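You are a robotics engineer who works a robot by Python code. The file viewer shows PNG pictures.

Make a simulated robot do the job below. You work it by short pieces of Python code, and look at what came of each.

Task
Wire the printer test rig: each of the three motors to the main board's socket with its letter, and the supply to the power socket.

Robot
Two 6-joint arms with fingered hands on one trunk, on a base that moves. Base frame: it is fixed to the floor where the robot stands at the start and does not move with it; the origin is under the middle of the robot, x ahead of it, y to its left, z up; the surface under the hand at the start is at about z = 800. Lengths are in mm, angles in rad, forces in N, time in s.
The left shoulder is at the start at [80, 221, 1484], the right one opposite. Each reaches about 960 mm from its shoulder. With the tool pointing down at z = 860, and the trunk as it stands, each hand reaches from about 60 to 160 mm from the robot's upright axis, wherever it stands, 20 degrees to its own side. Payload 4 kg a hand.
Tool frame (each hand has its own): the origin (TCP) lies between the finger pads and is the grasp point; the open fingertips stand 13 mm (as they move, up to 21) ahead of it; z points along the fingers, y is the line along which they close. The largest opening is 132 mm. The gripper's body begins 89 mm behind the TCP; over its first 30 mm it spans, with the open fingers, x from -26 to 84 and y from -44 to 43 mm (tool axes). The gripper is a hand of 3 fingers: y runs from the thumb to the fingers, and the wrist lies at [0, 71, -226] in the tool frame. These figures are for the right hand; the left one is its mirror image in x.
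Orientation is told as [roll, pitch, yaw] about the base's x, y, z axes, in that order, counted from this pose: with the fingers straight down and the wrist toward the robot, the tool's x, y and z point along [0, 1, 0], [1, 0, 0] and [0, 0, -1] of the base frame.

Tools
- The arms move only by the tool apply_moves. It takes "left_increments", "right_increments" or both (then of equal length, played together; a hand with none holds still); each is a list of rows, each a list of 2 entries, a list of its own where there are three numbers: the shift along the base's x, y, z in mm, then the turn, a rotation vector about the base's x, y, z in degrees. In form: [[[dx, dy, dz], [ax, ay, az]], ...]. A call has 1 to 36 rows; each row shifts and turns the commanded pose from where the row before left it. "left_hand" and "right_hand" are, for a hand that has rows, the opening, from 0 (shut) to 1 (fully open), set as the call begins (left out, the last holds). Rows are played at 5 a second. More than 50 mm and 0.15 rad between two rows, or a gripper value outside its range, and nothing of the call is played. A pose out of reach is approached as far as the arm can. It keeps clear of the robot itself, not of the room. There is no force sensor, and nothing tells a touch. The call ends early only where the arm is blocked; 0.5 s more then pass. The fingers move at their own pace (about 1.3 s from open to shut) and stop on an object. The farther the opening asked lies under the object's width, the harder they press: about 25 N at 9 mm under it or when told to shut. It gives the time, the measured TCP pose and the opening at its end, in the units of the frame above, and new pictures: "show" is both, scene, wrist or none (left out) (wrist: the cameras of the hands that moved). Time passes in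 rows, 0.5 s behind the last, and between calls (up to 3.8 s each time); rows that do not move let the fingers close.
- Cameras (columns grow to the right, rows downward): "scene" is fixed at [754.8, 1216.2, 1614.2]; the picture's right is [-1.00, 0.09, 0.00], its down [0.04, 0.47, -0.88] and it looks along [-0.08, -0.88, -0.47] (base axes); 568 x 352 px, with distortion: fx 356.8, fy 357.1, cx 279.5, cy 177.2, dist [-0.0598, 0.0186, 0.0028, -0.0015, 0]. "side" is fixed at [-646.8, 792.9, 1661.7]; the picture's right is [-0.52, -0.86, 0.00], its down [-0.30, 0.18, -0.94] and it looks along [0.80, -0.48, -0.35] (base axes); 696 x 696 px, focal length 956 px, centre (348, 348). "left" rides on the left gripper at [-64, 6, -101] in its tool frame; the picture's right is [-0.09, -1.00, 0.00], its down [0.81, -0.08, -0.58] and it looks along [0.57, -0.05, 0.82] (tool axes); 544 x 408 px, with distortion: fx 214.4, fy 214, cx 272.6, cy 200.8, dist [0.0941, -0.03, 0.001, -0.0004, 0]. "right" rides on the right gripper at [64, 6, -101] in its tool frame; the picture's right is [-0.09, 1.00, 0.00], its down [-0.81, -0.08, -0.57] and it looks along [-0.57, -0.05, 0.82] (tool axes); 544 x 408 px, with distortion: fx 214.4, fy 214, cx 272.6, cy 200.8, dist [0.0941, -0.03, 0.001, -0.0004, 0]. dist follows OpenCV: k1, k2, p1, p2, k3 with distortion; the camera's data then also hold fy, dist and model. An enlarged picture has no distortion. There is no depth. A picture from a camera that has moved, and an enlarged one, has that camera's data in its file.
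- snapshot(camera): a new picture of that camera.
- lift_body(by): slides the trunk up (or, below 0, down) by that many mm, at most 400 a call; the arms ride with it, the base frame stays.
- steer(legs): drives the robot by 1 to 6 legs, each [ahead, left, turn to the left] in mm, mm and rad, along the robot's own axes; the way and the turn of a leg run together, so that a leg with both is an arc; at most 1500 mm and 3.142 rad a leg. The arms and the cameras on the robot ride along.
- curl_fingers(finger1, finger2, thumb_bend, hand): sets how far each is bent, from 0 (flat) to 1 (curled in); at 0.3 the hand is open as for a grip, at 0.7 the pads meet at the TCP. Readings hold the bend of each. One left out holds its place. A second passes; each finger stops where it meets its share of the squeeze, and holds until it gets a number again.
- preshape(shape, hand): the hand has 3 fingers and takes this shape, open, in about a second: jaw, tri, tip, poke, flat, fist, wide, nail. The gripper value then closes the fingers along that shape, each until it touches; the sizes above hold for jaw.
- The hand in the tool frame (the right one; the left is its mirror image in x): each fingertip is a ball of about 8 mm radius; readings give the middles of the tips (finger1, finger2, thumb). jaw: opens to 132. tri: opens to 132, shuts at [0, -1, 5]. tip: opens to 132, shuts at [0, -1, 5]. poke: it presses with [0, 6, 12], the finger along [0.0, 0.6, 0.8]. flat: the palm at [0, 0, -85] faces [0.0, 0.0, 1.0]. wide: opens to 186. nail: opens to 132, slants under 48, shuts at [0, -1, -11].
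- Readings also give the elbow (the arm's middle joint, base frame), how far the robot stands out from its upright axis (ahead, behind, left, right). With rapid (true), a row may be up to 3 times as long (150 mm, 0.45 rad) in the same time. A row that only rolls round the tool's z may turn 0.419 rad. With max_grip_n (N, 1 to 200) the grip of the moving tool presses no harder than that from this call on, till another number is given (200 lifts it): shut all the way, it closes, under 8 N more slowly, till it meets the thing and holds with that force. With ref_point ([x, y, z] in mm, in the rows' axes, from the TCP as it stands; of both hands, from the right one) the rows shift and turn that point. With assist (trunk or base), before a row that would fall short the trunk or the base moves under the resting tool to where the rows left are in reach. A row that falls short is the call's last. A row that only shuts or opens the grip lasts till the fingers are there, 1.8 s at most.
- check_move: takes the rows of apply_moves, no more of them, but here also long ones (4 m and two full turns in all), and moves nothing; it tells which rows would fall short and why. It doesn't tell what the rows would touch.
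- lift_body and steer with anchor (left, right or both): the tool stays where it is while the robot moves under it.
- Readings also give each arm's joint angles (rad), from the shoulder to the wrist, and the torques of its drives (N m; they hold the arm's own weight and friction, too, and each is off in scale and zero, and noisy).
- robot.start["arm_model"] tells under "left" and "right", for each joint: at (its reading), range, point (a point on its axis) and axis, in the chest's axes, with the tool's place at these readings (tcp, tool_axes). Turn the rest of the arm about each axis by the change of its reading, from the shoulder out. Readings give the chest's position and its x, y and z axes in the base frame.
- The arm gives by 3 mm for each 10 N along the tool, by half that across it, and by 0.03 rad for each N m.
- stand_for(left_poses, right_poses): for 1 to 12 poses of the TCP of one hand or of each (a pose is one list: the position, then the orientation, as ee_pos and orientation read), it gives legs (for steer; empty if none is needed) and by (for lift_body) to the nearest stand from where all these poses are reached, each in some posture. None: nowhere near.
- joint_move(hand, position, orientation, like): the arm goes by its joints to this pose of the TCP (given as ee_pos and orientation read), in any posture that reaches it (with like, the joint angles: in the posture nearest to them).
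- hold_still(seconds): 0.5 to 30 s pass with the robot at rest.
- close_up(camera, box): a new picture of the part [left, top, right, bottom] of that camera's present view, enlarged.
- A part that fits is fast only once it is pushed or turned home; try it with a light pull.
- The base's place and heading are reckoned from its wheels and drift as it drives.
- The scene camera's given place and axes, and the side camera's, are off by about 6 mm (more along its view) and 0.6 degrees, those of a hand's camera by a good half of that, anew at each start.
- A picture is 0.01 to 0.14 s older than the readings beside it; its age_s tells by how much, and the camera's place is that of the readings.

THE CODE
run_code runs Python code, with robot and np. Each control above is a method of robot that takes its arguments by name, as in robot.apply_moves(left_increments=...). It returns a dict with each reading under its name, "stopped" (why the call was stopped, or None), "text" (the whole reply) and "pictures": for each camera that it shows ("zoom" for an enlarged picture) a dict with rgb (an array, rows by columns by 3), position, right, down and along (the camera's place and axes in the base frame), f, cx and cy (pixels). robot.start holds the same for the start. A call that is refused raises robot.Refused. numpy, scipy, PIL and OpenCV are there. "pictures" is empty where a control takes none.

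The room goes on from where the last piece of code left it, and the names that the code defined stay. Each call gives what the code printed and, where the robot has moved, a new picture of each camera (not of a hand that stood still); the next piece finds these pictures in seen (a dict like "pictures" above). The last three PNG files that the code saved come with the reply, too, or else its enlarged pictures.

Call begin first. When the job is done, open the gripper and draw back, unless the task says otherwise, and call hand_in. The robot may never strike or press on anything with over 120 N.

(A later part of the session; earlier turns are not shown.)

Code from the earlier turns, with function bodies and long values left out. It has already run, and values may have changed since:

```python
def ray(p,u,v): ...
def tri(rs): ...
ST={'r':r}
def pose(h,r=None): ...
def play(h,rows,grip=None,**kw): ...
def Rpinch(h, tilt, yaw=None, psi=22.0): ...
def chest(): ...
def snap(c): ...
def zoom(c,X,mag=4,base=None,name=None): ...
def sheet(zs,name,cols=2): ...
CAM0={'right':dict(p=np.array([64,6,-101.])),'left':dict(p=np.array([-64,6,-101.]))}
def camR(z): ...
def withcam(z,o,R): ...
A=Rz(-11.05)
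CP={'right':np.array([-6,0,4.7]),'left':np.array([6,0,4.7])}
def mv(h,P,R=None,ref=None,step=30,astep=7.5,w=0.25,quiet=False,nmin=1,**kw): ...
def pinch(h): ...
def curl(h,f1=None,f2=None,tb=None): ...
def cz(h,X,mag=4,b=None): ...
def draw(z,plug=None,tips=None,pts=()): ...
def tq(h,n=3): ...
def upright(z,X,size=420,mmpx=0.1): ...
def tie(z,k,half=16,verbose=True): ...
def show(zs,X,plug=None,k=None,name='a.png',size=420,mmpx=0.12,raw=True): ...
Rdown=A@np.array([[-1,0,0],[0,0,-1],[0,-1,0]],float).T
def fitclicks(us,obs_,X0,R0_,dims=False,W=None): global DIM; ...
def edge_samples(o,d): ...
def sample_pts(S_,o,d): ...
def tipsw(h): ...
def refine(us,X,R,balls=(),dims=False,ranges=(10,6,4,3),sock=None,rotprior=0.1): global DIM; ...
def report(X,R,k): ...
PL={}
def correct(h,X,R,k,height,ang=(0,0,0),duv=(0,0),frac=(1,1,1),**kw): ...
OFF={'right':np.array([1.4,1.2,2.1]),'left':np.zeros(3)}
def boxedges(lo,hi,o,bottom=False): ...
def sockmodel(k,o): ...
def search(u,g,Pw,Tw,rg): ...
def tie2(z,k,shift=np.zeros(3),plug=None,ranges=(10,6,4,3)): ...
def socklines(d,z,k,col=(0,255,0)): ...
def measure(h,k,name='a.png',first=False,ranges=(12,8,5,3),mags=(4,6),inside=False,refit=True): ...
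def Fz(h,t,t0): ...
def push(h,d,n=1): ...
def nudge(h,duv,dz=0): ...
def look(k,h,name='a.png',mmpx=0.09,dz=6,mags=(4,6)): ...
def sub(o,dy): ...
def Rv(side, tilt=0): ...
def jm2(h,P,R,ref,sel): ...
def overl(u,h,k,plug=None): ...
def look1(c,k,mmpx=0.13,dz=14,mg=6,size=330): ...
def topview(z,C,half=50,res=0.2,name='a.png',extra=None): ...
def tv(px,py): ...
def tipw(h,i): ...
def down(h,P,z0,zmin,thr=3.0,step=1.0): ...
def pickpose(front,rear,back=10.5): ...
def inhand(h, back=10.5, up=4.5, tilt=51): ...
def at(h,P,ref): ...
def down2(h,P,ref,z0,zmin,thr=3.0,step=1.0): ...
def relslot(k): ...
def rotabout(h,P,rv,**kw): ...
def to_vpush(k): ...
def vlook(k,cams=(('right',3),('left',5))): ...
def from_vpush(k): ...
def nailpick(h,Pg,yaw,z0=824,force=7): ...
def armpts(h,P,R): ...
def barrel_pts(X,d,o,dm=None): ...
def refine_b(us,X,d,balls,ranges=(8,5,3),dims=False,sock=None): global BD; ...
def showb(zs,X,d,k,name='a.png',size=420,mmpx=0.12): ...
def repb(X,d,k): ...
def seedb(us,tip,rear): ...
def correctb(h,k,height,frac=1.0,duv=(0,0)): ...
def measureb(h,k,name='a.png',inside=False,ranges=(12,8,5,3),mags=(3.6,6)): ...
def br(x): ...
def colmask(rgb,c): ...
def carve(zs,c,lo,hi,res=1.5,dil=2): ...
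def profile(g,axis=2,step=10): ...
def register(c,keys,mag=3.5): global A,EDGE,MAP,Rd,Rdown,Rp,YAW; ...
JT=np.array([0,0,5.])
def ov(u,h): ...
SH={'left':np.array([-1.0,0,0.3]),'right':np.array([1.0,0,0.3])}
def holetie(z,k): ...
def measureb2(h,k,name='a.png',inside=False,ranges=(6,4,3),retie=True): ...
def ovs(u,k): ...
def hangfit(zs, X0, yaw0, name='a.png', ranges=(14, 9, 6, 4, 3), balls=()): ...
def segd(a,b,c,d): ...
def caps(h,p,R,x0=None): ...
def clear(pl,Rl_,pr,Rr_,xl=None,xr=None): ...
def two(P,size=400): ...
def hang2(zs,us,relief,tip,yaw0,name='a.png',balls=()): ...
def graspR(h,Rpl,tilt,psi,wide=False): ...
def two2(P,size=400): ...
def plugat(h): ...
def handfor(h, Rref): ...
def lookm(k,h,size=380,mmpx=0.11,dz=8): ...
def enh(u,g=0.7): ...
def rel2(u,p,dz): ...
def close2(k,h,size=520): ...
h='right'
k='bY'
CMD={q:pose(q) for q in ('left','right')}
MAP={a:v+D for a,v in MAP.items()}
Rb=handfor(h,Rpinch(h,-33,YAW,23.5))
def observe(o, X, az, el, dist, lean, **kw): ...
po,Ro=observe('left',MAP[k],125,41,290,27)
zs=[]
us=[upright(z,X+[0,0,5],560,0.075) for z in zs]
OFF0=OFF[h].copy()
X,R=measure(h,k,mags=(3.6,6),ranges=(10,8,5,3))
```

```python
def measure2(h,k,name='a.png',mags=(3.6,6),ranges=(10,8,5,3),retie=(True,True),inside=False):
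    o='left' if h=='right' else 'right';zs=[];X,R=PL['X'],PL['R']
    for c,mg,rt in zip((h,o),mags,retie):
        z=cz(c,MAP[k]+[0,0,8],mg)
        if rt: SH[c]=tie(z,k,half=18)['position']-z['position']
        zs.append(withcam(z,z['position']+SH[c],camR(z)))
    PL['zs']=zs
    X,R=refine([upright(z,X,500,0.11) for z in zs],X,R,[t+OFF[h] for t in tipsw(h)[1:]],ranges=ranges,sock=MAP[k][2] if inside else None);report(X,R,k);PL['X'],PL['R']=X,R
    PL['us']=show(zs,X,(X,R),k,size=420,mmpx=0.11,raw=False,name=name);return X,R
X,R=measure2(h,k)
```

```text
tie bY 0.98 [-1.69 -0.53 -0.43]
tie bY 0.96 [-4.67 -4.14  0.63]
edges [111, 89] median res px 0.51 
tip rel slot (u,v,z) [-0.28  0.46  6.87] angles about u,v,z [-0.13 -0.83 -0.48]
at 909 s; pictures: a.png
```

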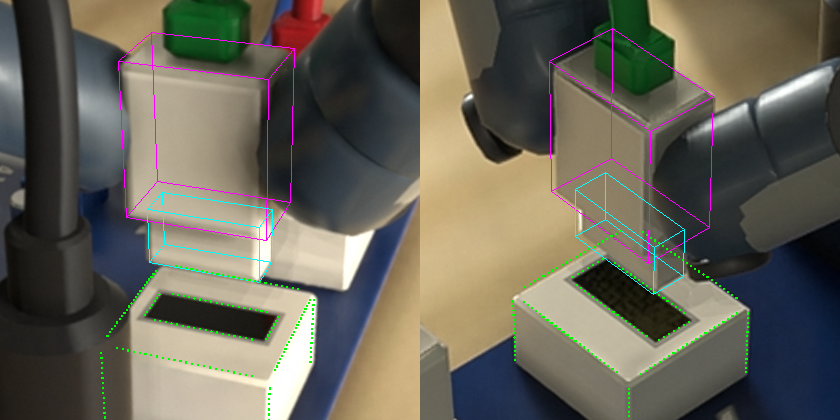

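```python
correct(h,X,R,k,1.0,frac=(0.5,0.5,0.5),quiet=True)
robot.hold_still(seconds=0.5)
sheet([enh(u,1.1) for u in close2(k,h)],'a.png')
```

```text
at 910 s; pictures: scene, right, side, a.png
```

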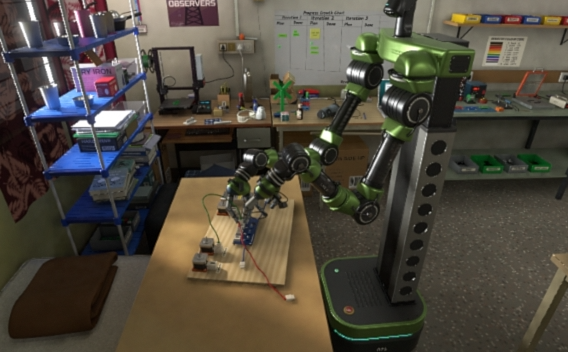

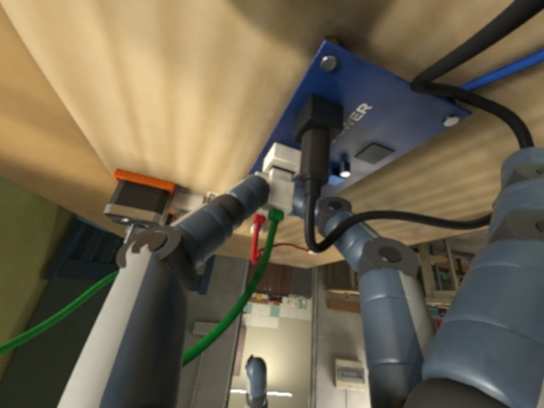

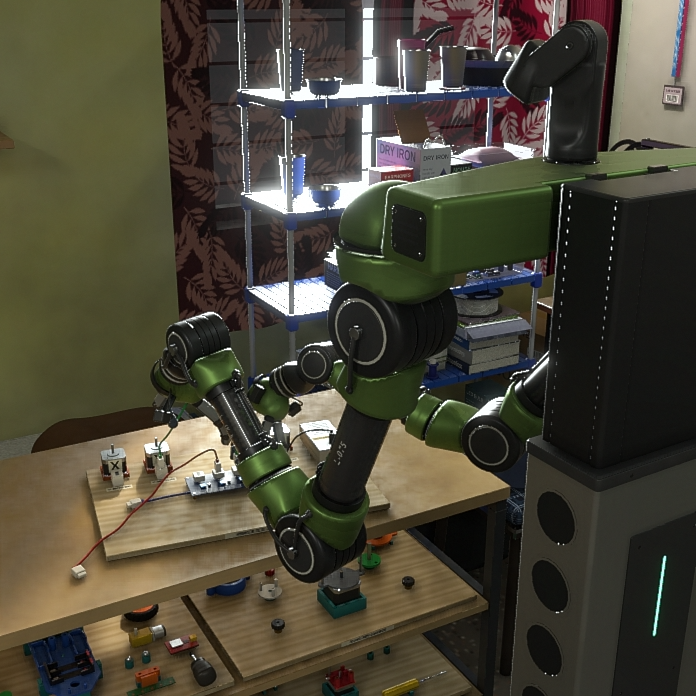

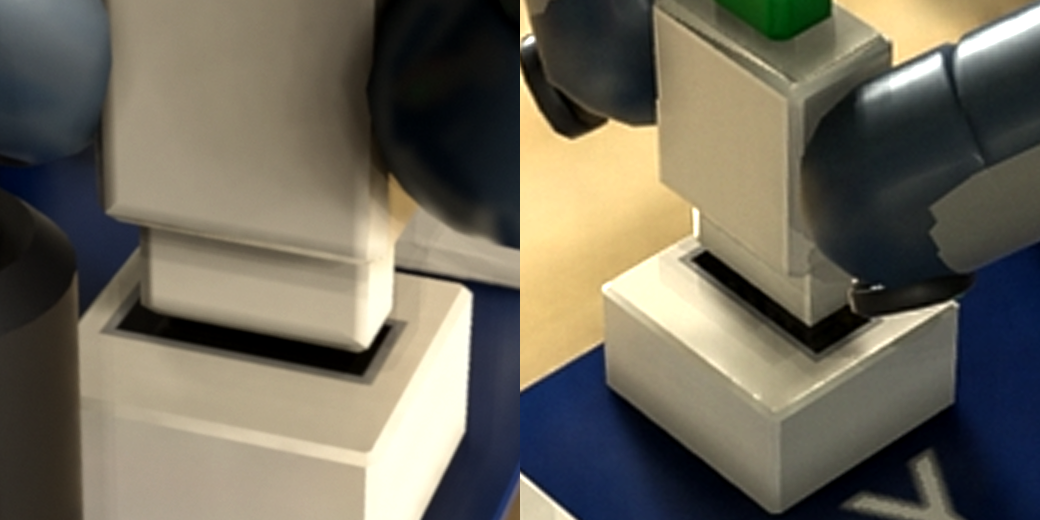

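```python
PL['t0']=tq(h,2)
nudge(h,(-0.6,0),0)
for dz in (-1.5,-1.5,-1.5,-1.5): nudge(h,(0,-0.15),dz)
robot.hold_still(seconds=0.5)
u1=close2(k,h)
sheet([enh(u,1.1) for u in u1],'a.png')
```

```text
nudge (-0.6, 0) 0 read-cmd [ 0.44  0.75 -0.08] F [0.41 1.05 0.02]
nudge (0, -0.15) -1.5 read-cmd [ 0.4   0.08 -0.67] F [-0.38 -0.38  1.51]
nudge (0, -0.15) -1.5 read-cmd [ 0.59 -0.75 -0.27] F [-1.24 -0.54  3.35]
nudge (0, -0.15) -1.5 read-cmd [ 0.63 -0.79  0.75] F [-0.38  0.14  3.43]
nudge (0, -0.15) -1.5 read-cmd [0.42 0.95 2.15] F [-0.97 -0.3   5.35]
at 914 s; pictures: scene, right, side, a.png
```

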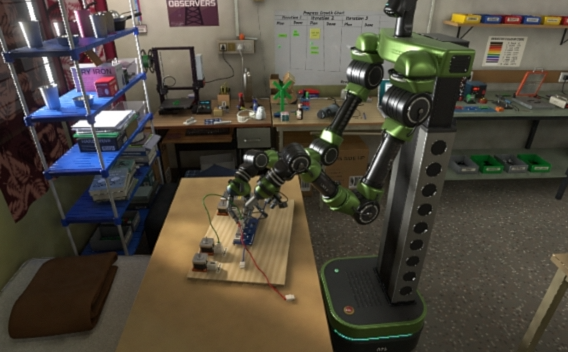

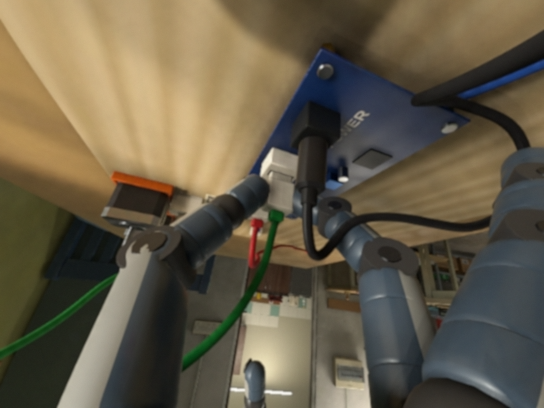

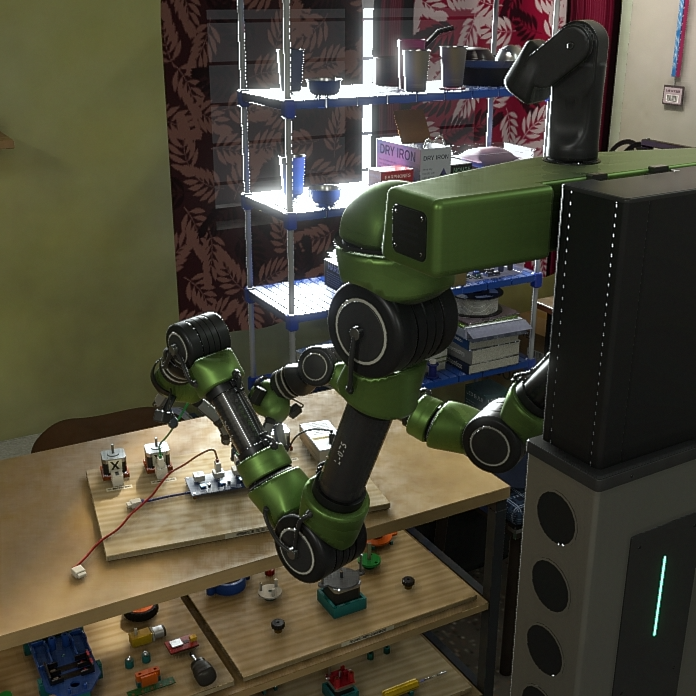

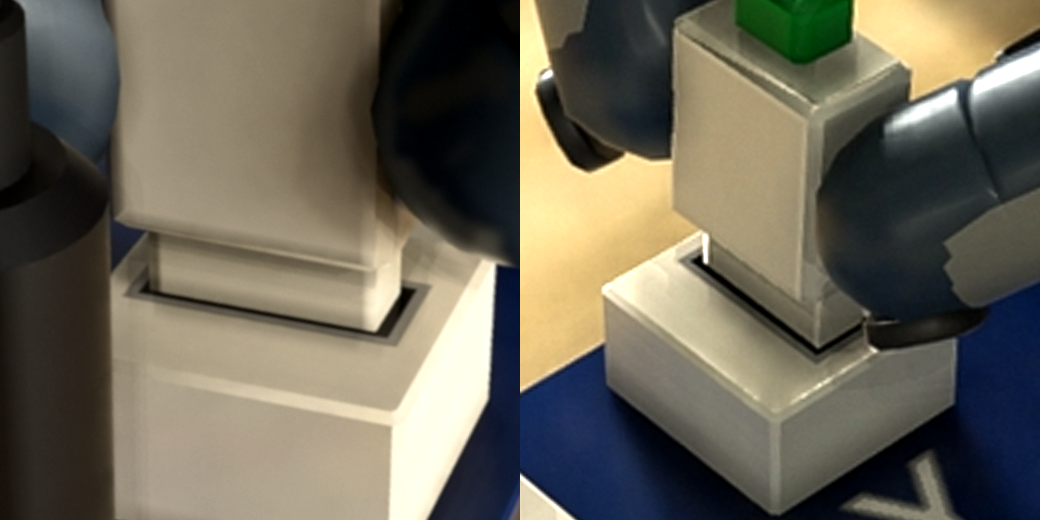

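```python
curl(h,None,0.735,0.735)
ims=[]
for i in range(2):
    for dz in (-1.5,-1.5,-1.5): nudge(h,(0,-0.25),dz)
    robot.hold_still(seconds=0.5)
    ims+=close2(k,h)
sheet([enh(u,1.1) for u in ims],'a.png')
```

```text
right tips [[12.3, 102.4, -12.9], [-12.0, 20.5, 6.7], [0.7, -3.2, 0.5]] [0.0, 0.62, 0.77]
nudge (0, -0.25) -1.5 read-cmd [2.44 1.18 1.64] F [3.03 2.26 4.2 ]
nudge (0, -0.25) -1.5 read-cmd [2.5  1.14 2.75] F [2.11 2.8  6.34]
nudge (0, -0.25) -1.5 read-cmd [1.55 3.14 3.65] F [2.56 1.84 9.18]
nudge (0, -0.25) -1.5 read-cmd [1.62 3.1  4.86] F [3.5 3.3 8.7]
nudge (0, -0.25) -1.5 read-cmd [1.61 0.29 5.46] F [ 2.11  1.24 10.54]
nudge (0, -0.25) -1.5 read-cmd [2.28 0.78 5.46] F [ 2.31 -0.66 11.72]
at 920 s; pictures: scene, right, side, a.png
```

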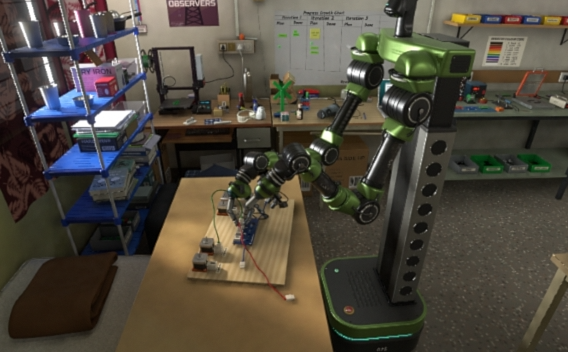

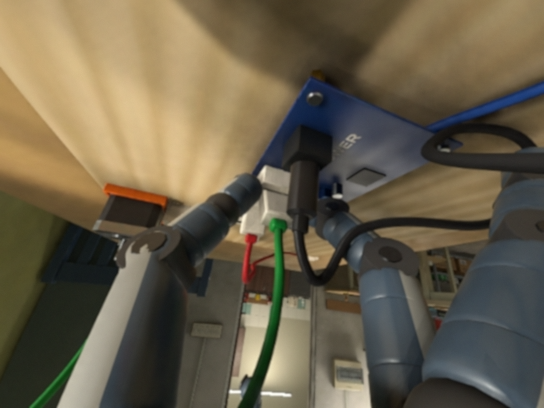

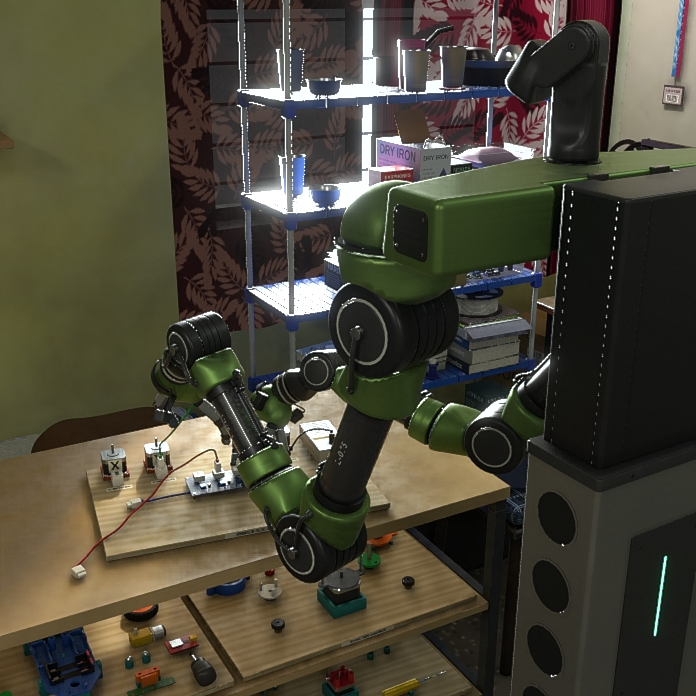

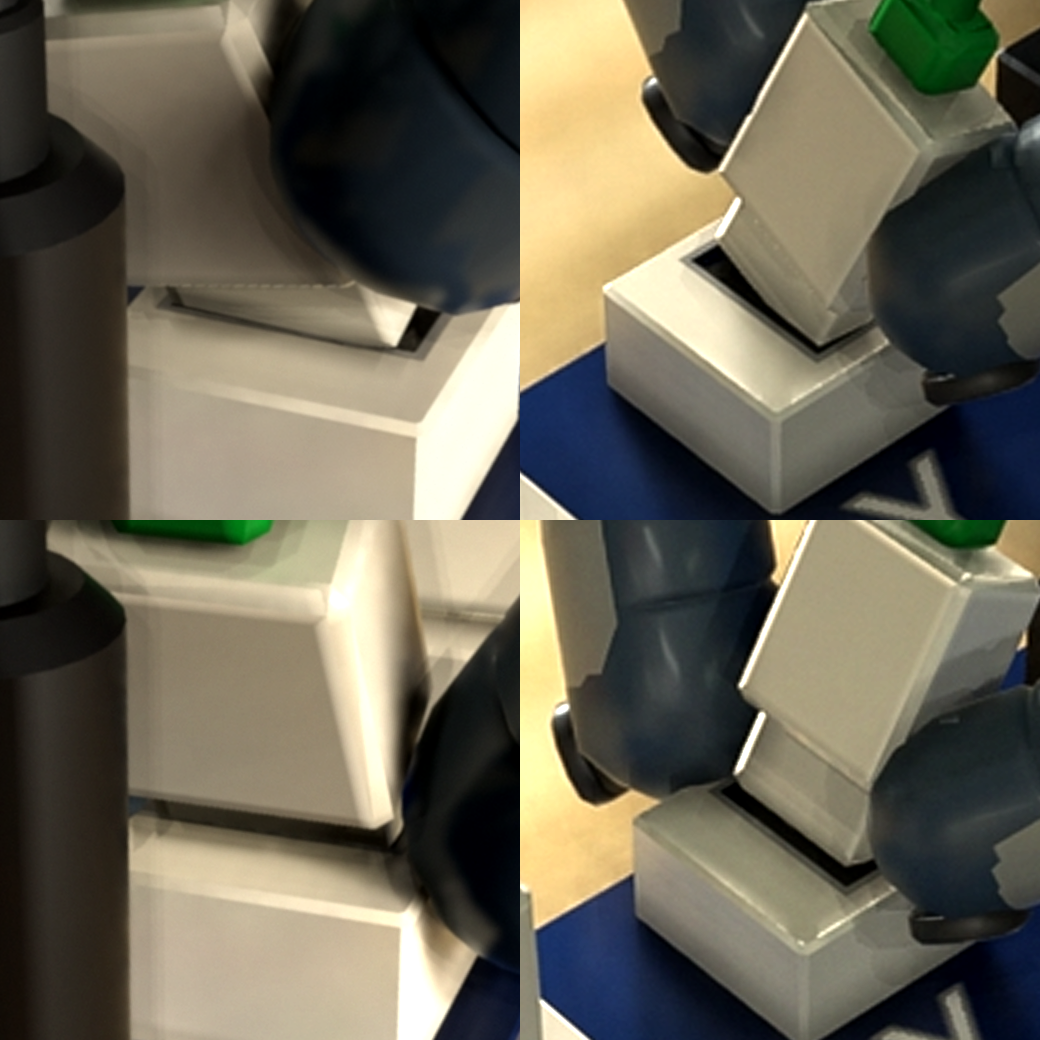

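```python
a=[upright(cz(c,MAP[k]+[0,0,14],mg),MAP[k]+[0,0,14],480,0.14) for c,mg in ((h,2.5),('left',6))]
for dz in (3,3): nudge(h,(0,0.3),dz)
robot.hold_still(seconds=0.5)
b=[upright(cz(c,MAP[k]+[0,0,14],mg),MAP[k]+[0,0,14],480,0.14) for c,mg in ((h,2.5),('left',6))]
print(ST['r']['right_fingertips'],ST['r']['right_bend'])
sheet([enh(u,0.8) for u in a+b],'a.png')
```

```text
nudge (0, 0.3) 3 read-cmd [2.2  0.35 0.52] F [6.54 2.55 0.72]
nudge (0, 0.3) 3 read-cmd [-1.39  0.46 -2.88] F [-4.85 -2.03 -1.64]
[[12.3, 102.4, -12.9], [-12.4, 12.4, 5.1], [0.4, -11.7, -0.4]] [0.0, 0.67, 0.65]
at 923 s; pictures: scene, side, a.png
```

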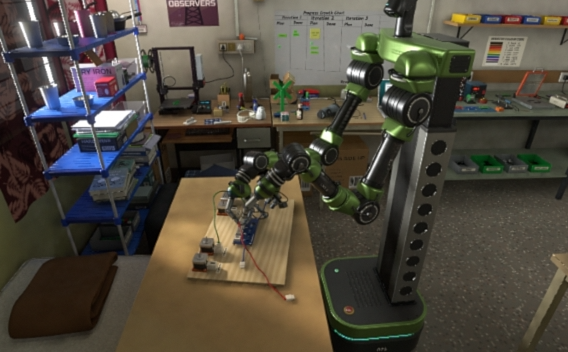

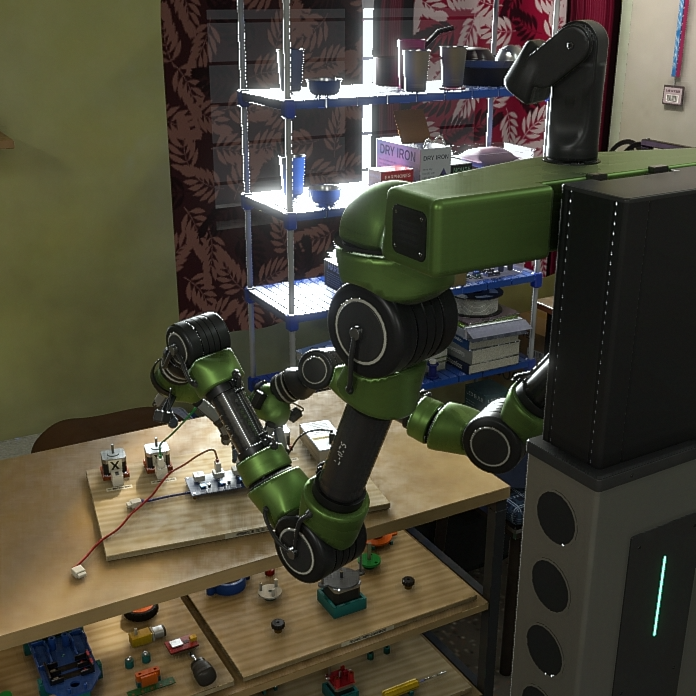

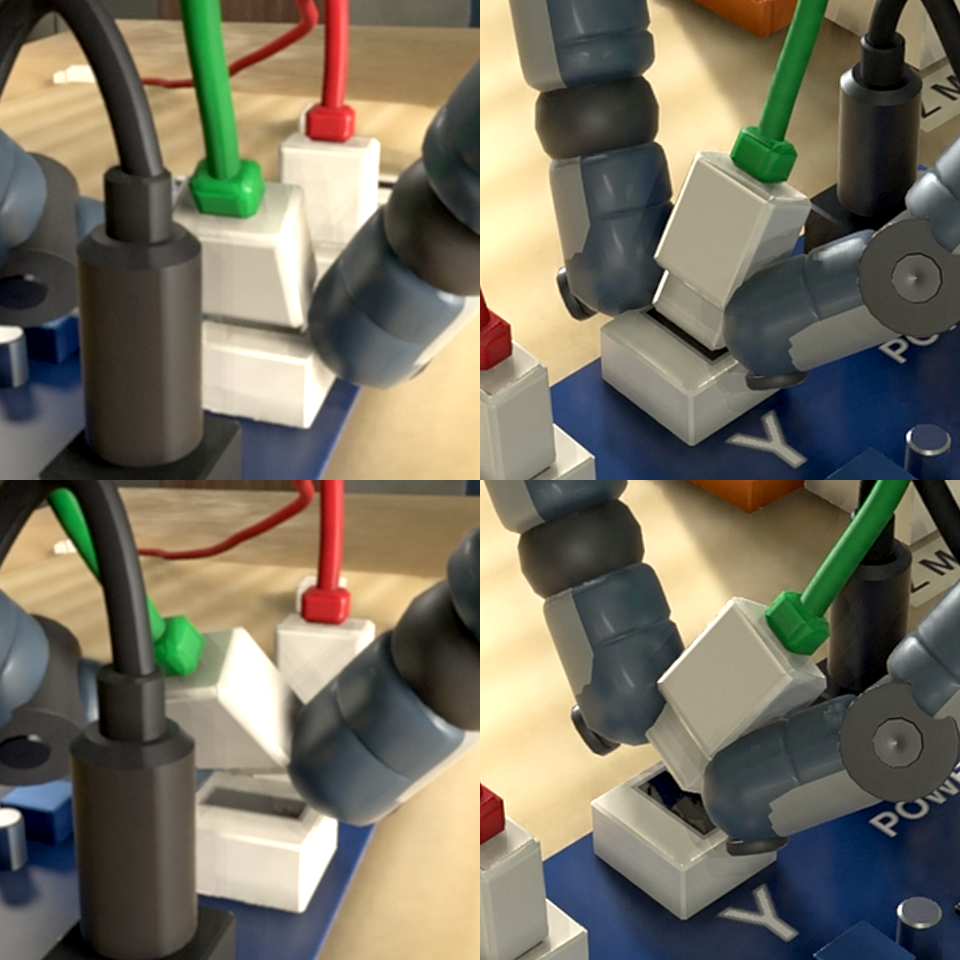

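```python
C=np.array([860,190,930.])
zs=[cz('left',C,1.3),zoom('scene',C,4),zoom('side',C,4),snap('right')]
g=carve([zs[0],zs[3]],'green',[760,60,850],[1000,330,1080],2,1);profile(g,1,15)
sheet(zs,'a.png')
```

```text
code98:11: RuntimeWarning: invalid value encountered in cast
  m=ndi.binary_dilation(colmask(z['rgb'],c),iterations=dil);uv=np.round(proj(z,g)).astype(int);H,W=m.shape
[800.  72. 902.] [23.9  6.  21.5] 9
[796.  84. 878.] [13.1  4.1 31.2] 35
[786.  98. 884.] [12.3  4.4 40.6] 93
[780. 114. 888.] [ 4.7  3.9 15.4] 159
[774. 128. 898.] [21.9  4.5 22.6] 480
[768. 140. 902.] [ 6.5  4.  18. ] 361
[762. 154. 902.] [17.9  4.4 10.3] 190
[884. 172. 940.] [44.8  4.  17. ] 85
[886. 180. 932.] [1.  1.3 2.3] 11
at 923 s; pictures: a.png
```

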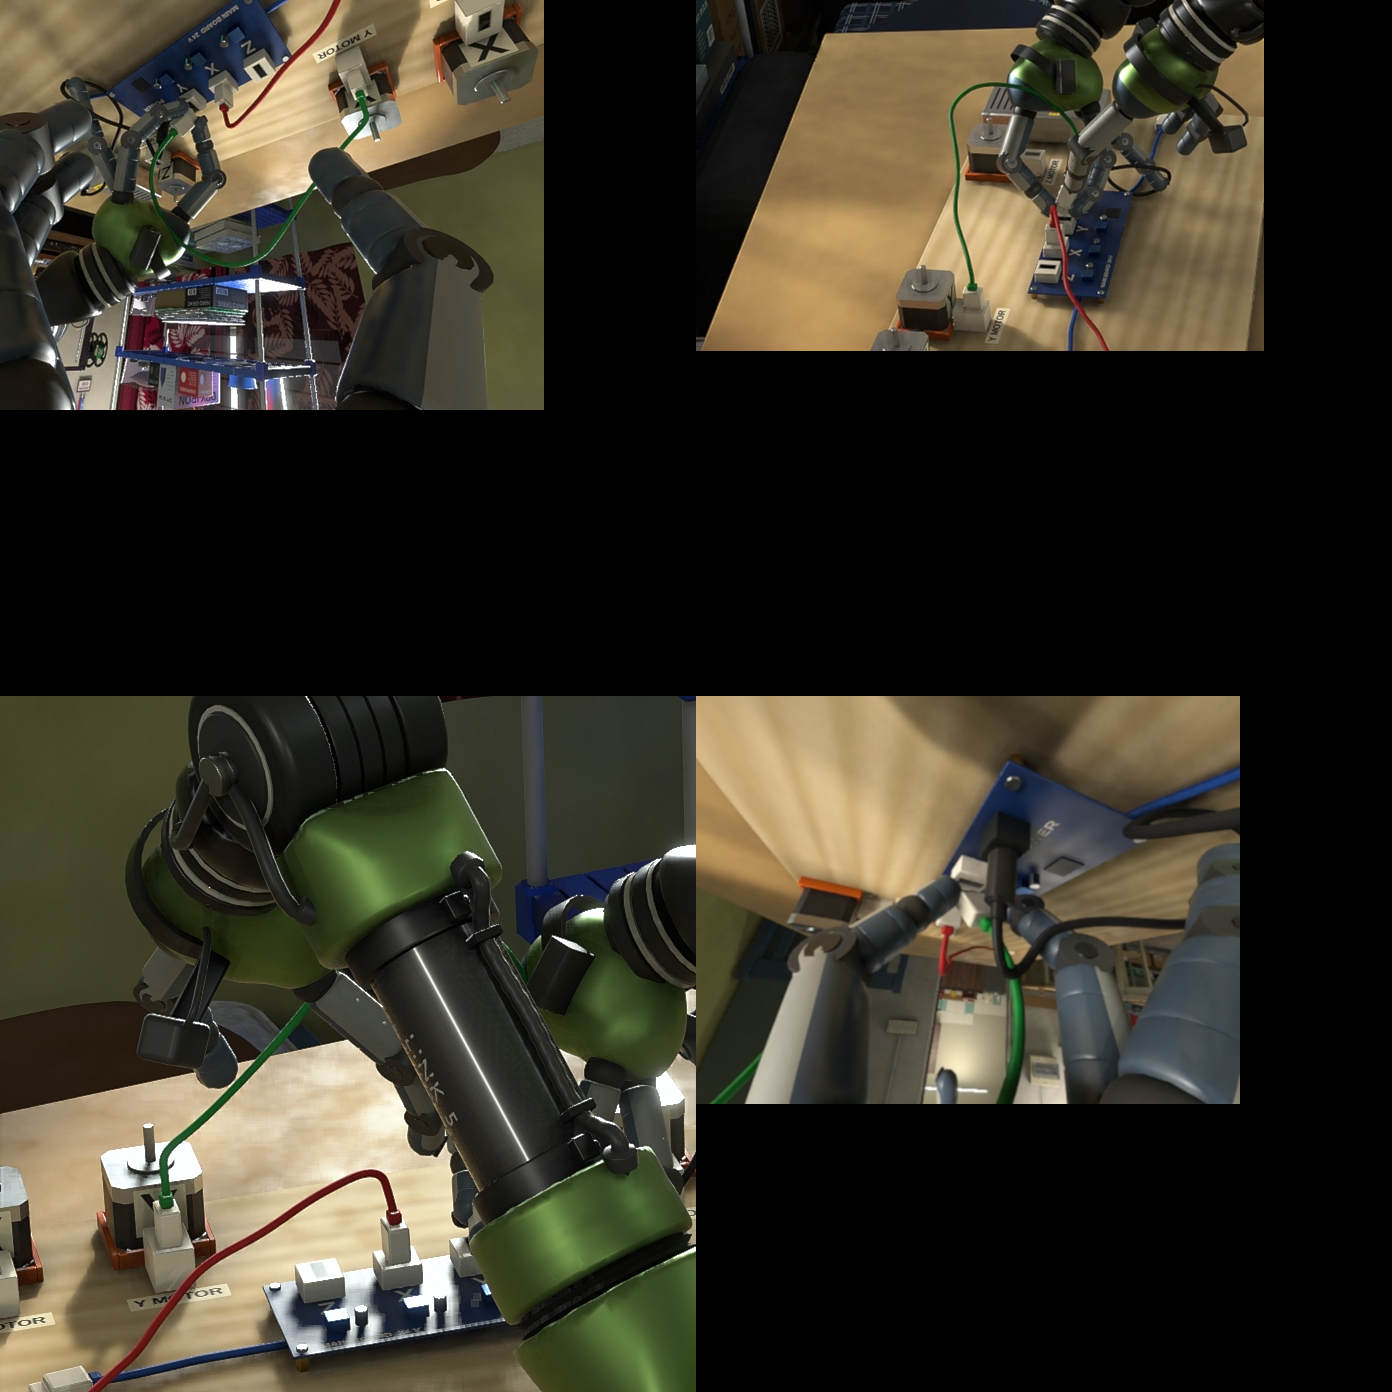

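```python
OFF[h]=OFF0.copy()
mv('left',[730,390,1020],ref=[0,0,0],step=25,quiet=True)
mv(h,pinch(h)+A@[0,6,30],step=4,quiet=True)
a1=snap('right')
mv(h,pinch(h)+A@[0,10,70],step=7,quiet=True)
a2=snap('right')
mv(h,[700,130,965],Rpinch(h,-33,-30,23.5),step=8,astep=2)
robot.hold_still(seconds=1)
C=np.array([770,190,960.])
zs=[cz('left',C,1.4),zoom('scene',C,4),snap('right')]
sheet([a1,a2,zs[2],zs[0],zs[1]],'a.png',3)
```

```text
right pinch [700.58 130.43 965.03] read-cmd [2.32 1.71 0.16] q [-0.733, 0.319, 0.0, 1.977, -0.377, -1.314, -2.203]
at 935 s; pictures: scene, right, left, side, a.png
```

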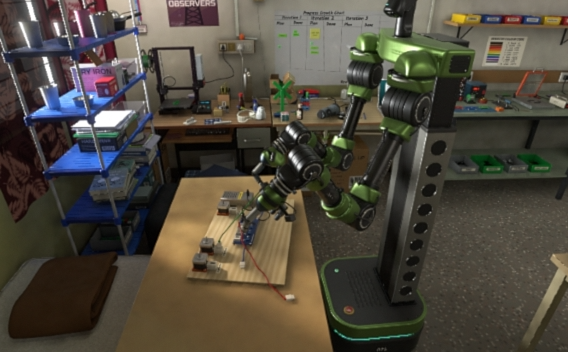

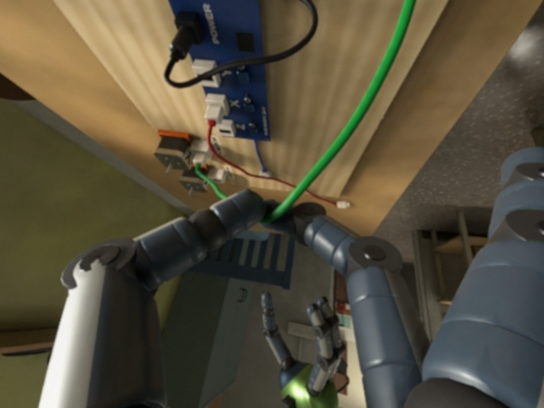

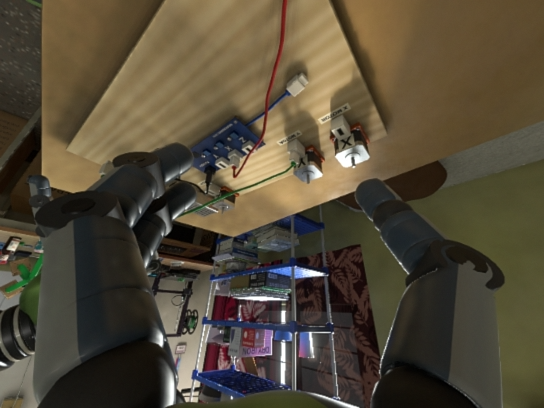

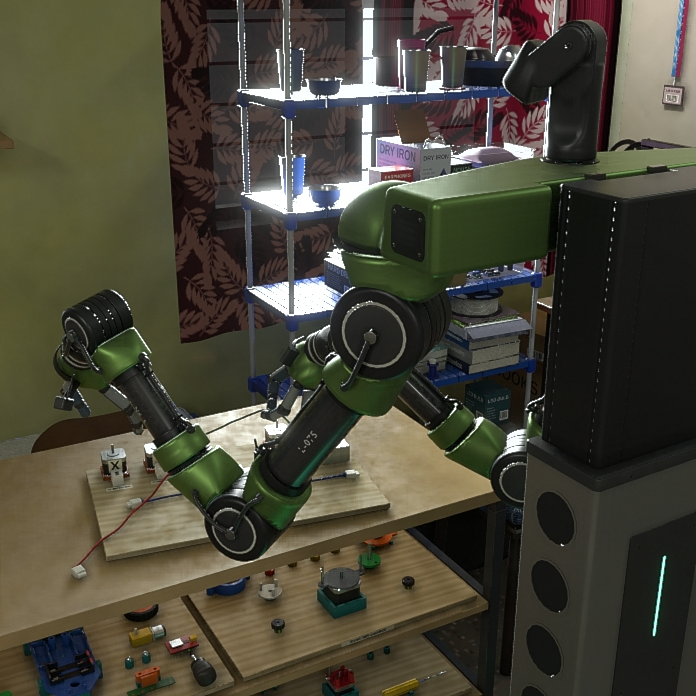

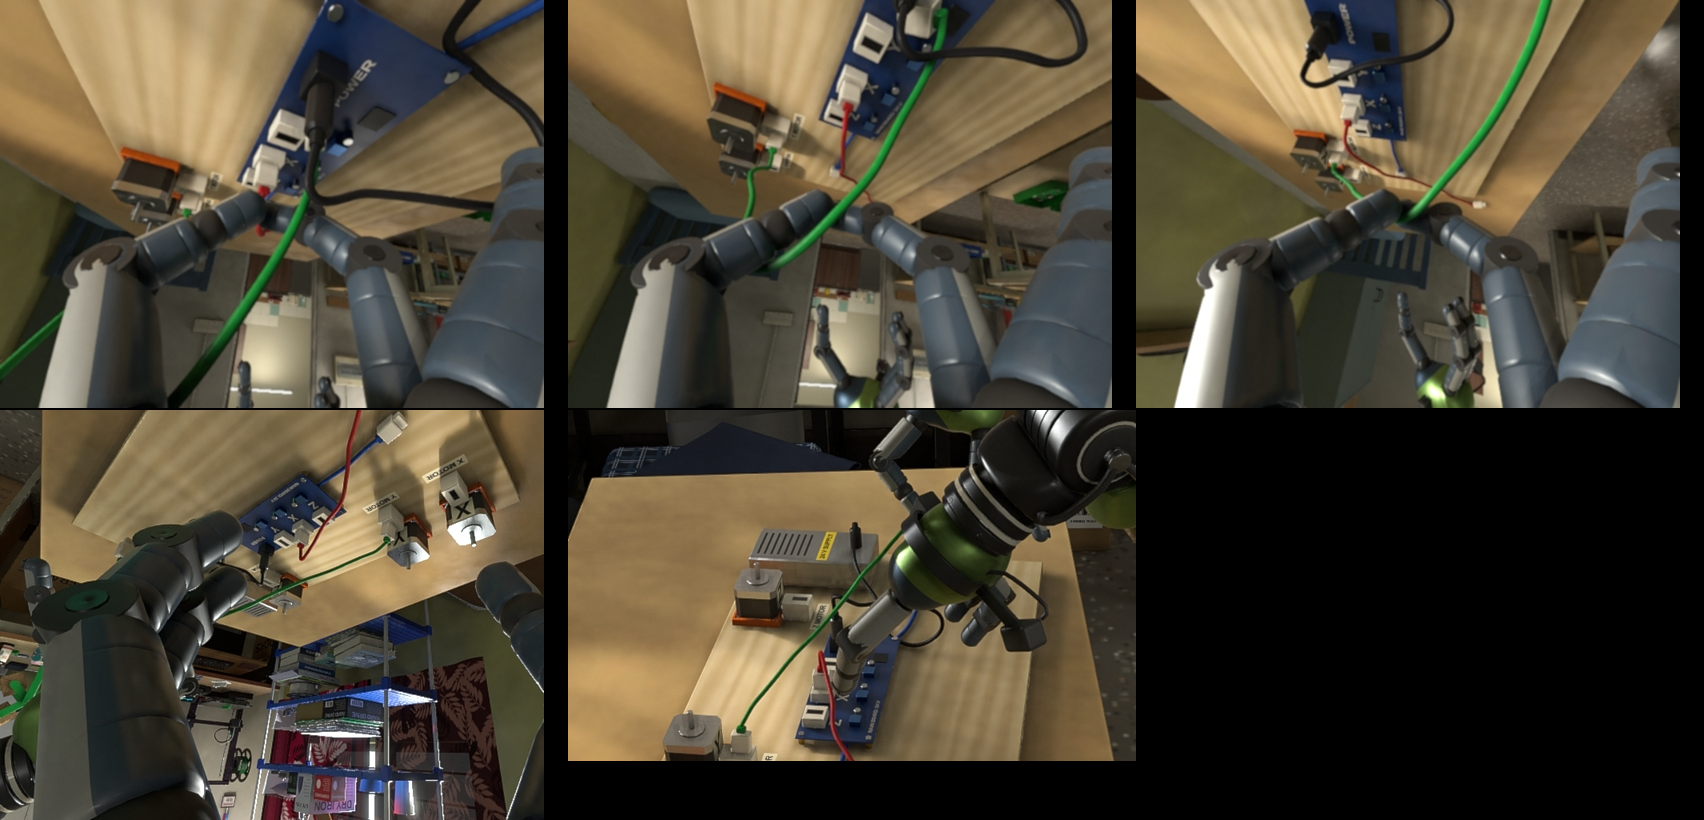

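```python
mv(h,pinch(h)+[6,5,-1],step=4,quiet=True)
Rlr=Rpinch('left',-22,-45,0)
mv('left',[740,440,1030],step=25,quiet=True)
for P in ([770,420,1030],[800,400,1020],[800,480,1020]):
    try: jm2('left',P,Rlr,JT,lambda x:x[4]<0 and x[5]>0);break
    except Exception as e: print(repr(e))
play('left',[[[0,0,0],[0,0,0]]],grip=0.35,max_grip_n=5)
mv('left',[800,255,1020],Rlr,ref=JT,step=25)
C=np.array([750,165,930.])
zs=[cz('left',C,1.6),zoom('scene',C,4),zoom('side',C,4),snap('right')]
g=carve([zs[0],zs[2]],'green',[680,120,860],[870,270,1000],1.5,1);profile(g,0,15)
sheet(zs,'a.png',2)
```

```text
IndexError('list index out of range')
Refused('it found no way there; nothing moved')
left None [801.4, 482.6, 1025.1] [0.639, 1.148, 0.0, 0.737, 0.833, -1.972, 2.173]
  resync left [  0.08 169.28  -1.04] [ 0.04 -0.28 -0.01]
left pinch [ 796.23  420.42 1021.46] read-cmd [  0.08 169.28  -1.04] q [0.571, 1.016, 0.0, 1.009, 0.873, -2.016, 2.334]
[702.5 121.5 975.5] [1.2 1.1 0.9] 9
[707.  120.  972.5] [1.5 0.7 1. ] 7
[728.  208.5 986. ] [ 3.9 30.5  7.9] 509
[743. 174. 983.] [ 4.5 18.7  6.7] 352
[759.5 196.5 983. ] [ 4.3 12.9  7.3] 653
[767.  214.5 986. ] [2.  9.7 7.7] 275
[809.  223.5 929. ] [0.7 3.4 1.2] 37
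[816.5 229.5 924.5] [4.3 4.5 2.7] 223
[831.5 237.  915.5] [4.3 3.8 3. ] 171
[848.  249.  903.5] [4.3 5.5 3.8] 174
[860.  264.  894.5] [2.9 3.5 3. ] 108
at 947 s; pictures: scene, right, left, side, a.png
```

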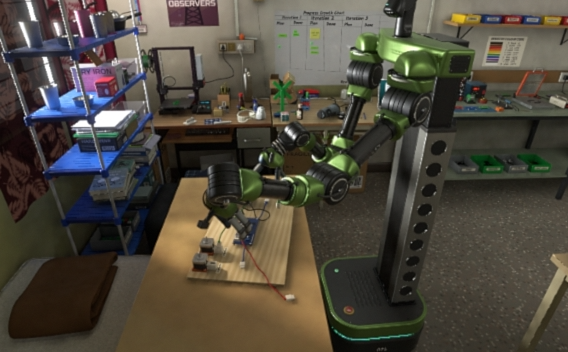

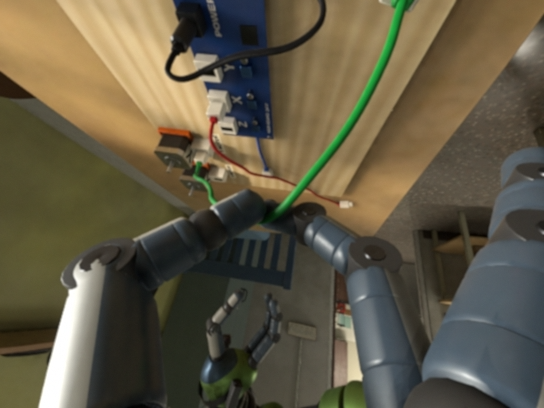

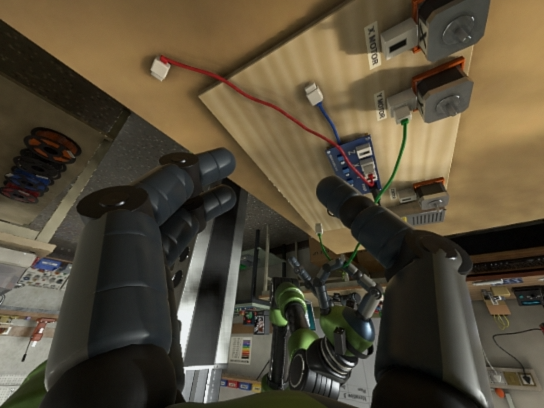

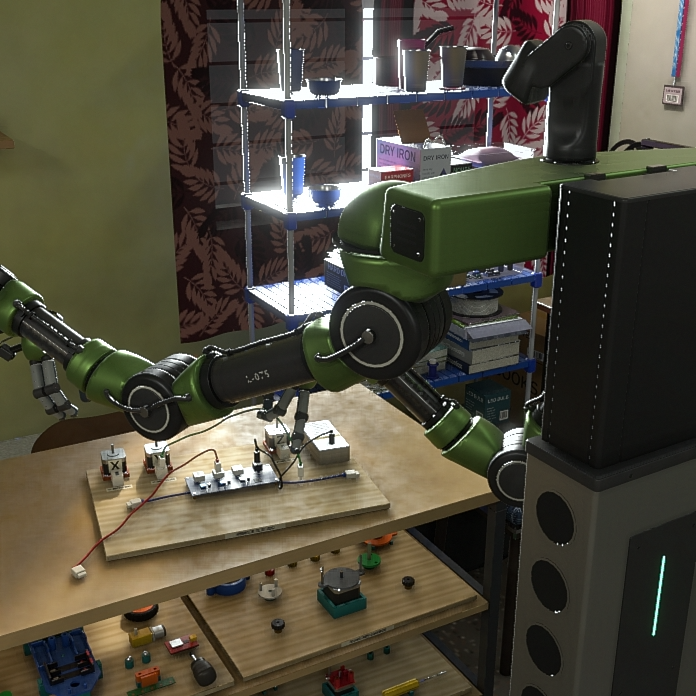

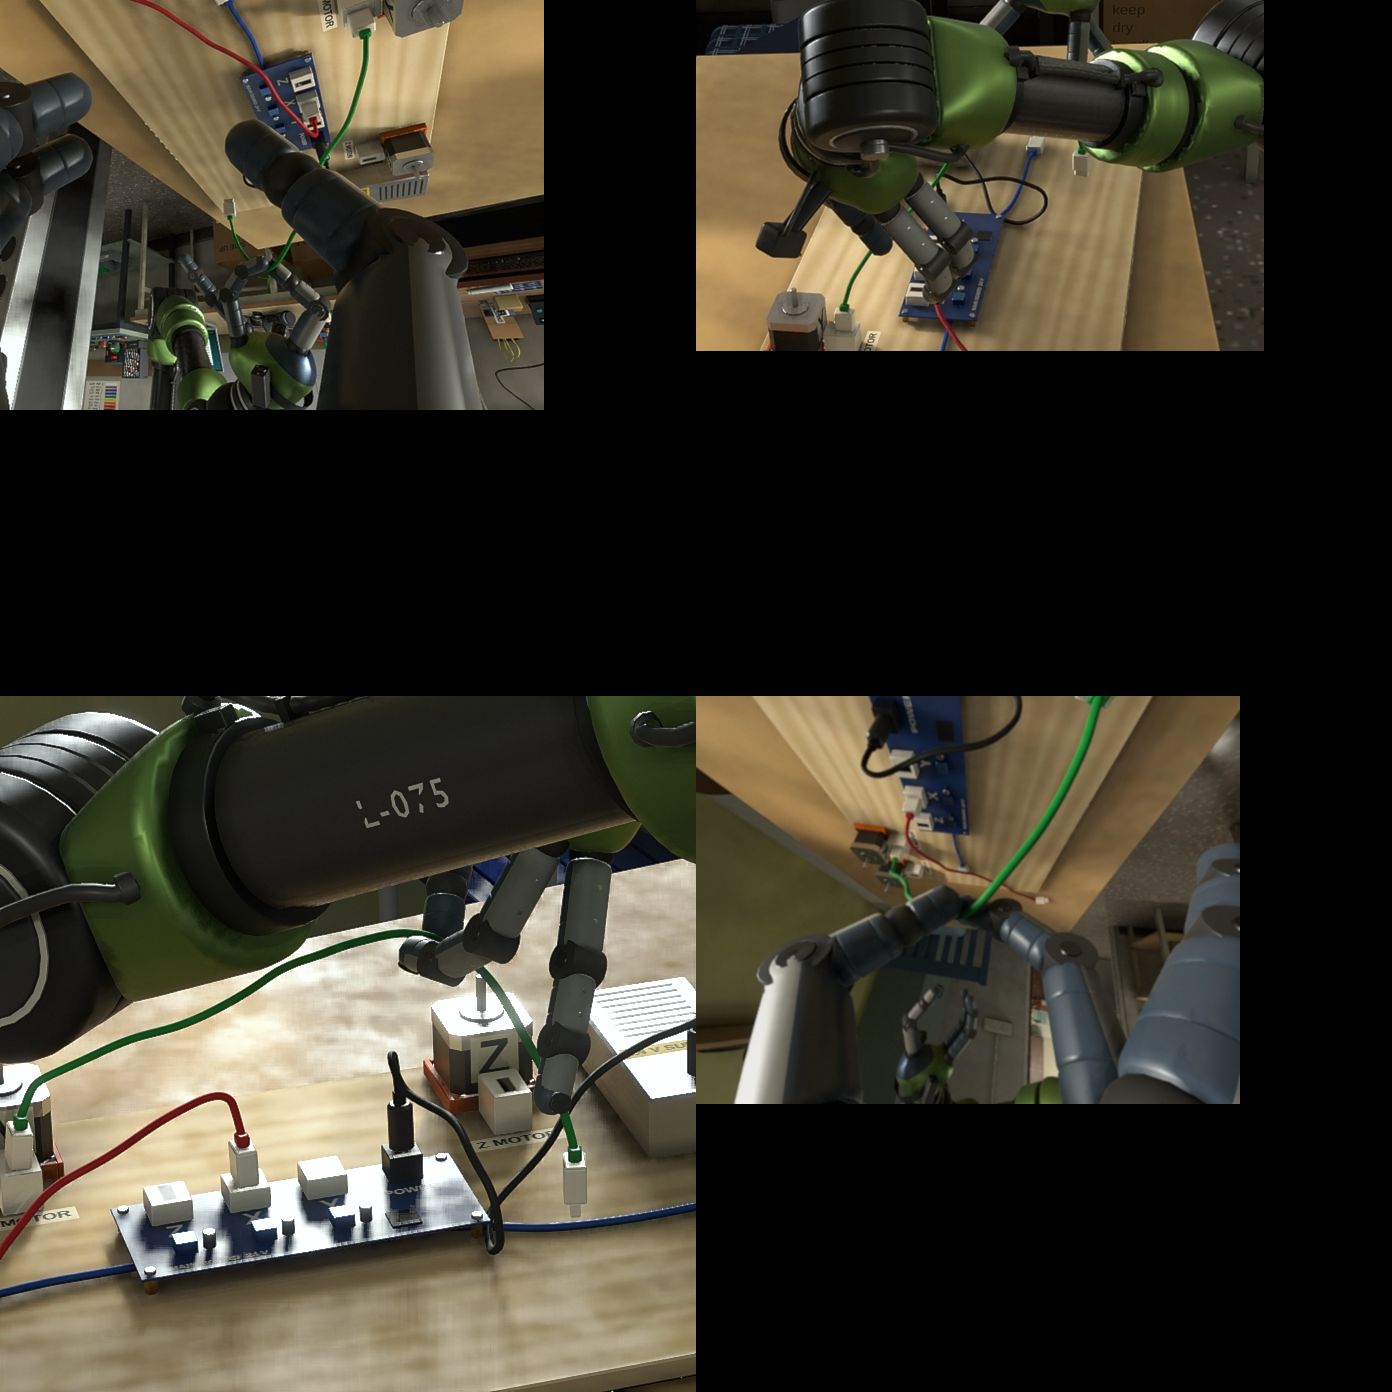

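```python
Xp,e=tri([ray(zs[2],575,1180-696),ray(zs[0],229,208),ray(zs[1],1080-696,165)]);print('plug',Xp,e)
for a,b in [((330,950-696),(300,228)),]: pass
g=carve([zs[1],zs[2]],'green',[680,120,860],[870,270,1000],1.5,3);profile(g,0,20)
print([j['range'] for j in robot.start['arm_model']['left']['joints']] if 'joints' in robot.start['arm_model']['left'] else robot.start['arm_model']['left'].keys())
for yaw in (-45,-30,-15):
  for lean in (22,10):
    R_=Rpinch('left',-lean,yaw,0)
    print(yaw,lean,[clear(np.array(P)-R_@JT,R_,*CMD['right'])[:2] for P in ([755,178,945],[715,135,1000])])
sheet([zs[0]],'a.png',1)
```

```text
plug [657.57 101.78 886.61] [1.08, 6.98, 6.8]
[777.5 192.  959. ] [1.4 9.9 8. ] 157
[785.  192.  951.5] [ 3.7 29.3  7.3] 563
[815. 207. 941.] [ 3.8 24.7 19.4] 399
[821.   146.25 941.  ] [0.  6.5 4.1] 10
[851.  247.5 902. ] [4.8 7.7 4.5] 515
[863.  262.5 891.5] [2.3 5.2 3.1] 215
dict_keys(['at', 'range', 'point', 'axis', 'slides', 'tcp', 'tool_axes'])
-45 22 [([(28, 'tip', 'tip'), (41, 'thumb', 'tip')], [0.22, 0.56, 1.63, 0.83, -1.9, 2.69]), ([(-14, 'tip', 'thumb'), (-8, 'tip', 'tip')], [0.15, 0.54, 1.86, 0.86, -2.0, 2.9])]
-45 10 [([(24, 'tip', 'tip'), (34, 'thumb', 'tip')], [0.17, 0.49, 1.79, 0.68, -1.87, 2.61]), ([(-16, 'tip', 'thumb'), (-8, 'tip', 'tip')], [0.09, 0.5, 2.0, 0.68, -2.0, 2.8])]
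-30 22 [([(33, 'tip', 'tip'), (46, 'fing', 'tip')], [0.23, 0.49, 1.74, 0.73, -1.8, 2.88]), ('no ik', True)]
-30 10 [([(29, 'tip', 'tip'), (39, 'fing', 'tip')], [0.16, 0.45, 1.87, 0.54, -1.78, 2.8]), ([(-10, 'tip', 'thumb'), (-6, 'tip', 'tip')], [0.07, 0.46, 2.07, 0.52, -1.93, 2.96])]
-15 22 [('no ik', True), ('no ik', True)]
-15 10 [([(28, 'fing', 'tip'), (29, 'tip', 'tip')], [0.13, 0.41, 1.94, 0.38, -1.71, 3.0]), ('no ik', True)]
at 947 s; pictures: a.png
```

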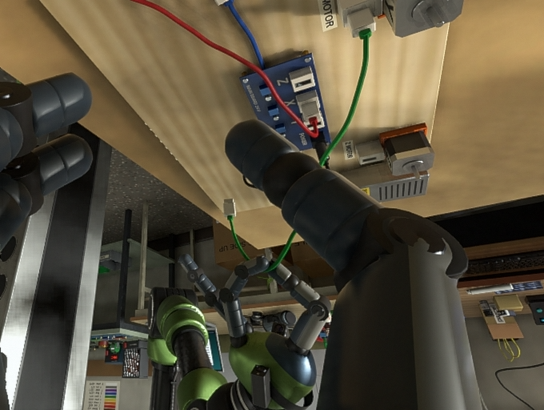

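```python
r=robot.lift_body(by=110,anchor='both');ST['r']=r;print(r['stopped'],chest())
CMD={q:pose(q) for q in ('left','right')}
Rlr=Rpinch('left',-14,-48,0)
mv('left',[790,330,1015],Rlr,ref=JT,step=20,quiet=True)
mv('left',[772,195,1010],Rlr,ref=JT,step=20)
C=np.array([765,180,960.])
zs=[snap('left'),zoom('side',C,5)]
g=carve(zs,'green',[720,130,900],[840,240,1000],1.5,1);profile(g,0,12)
sheet(zs,'a.png',2)
```

```text
None [ 168.7  -38.4 1392.5]
left pinch [ 767.35  191.15 1012.03] read-cmd [-1.5  -0.01  1.15] q [0.208, 0.517, 0.0, 1.625, 0.733, -1.829, 2.51]
[747.  178.  997.5] [1.5 0.7 1. ] 7
[760.5 173.5 996. ] [2.5 2.1 2.6] 39
[777.  181.  961.5] [ 4.1  1.6 17.1] 48
[786.  188.5 952.5] [3.5 4.3 4.2] 143
[798.  199.  940.5] [3.5 3.8 3.6] 129
[808.5 208.  931.5] [3.5 2.9 3. ] 101
[820.5 215.5 922.5] [3.4 2.3 2.5] 93
[831.  221.5 916.5] [2.6 2.1 1.9] 60
at 953 s; pictures: scene, left, side, a.png
```

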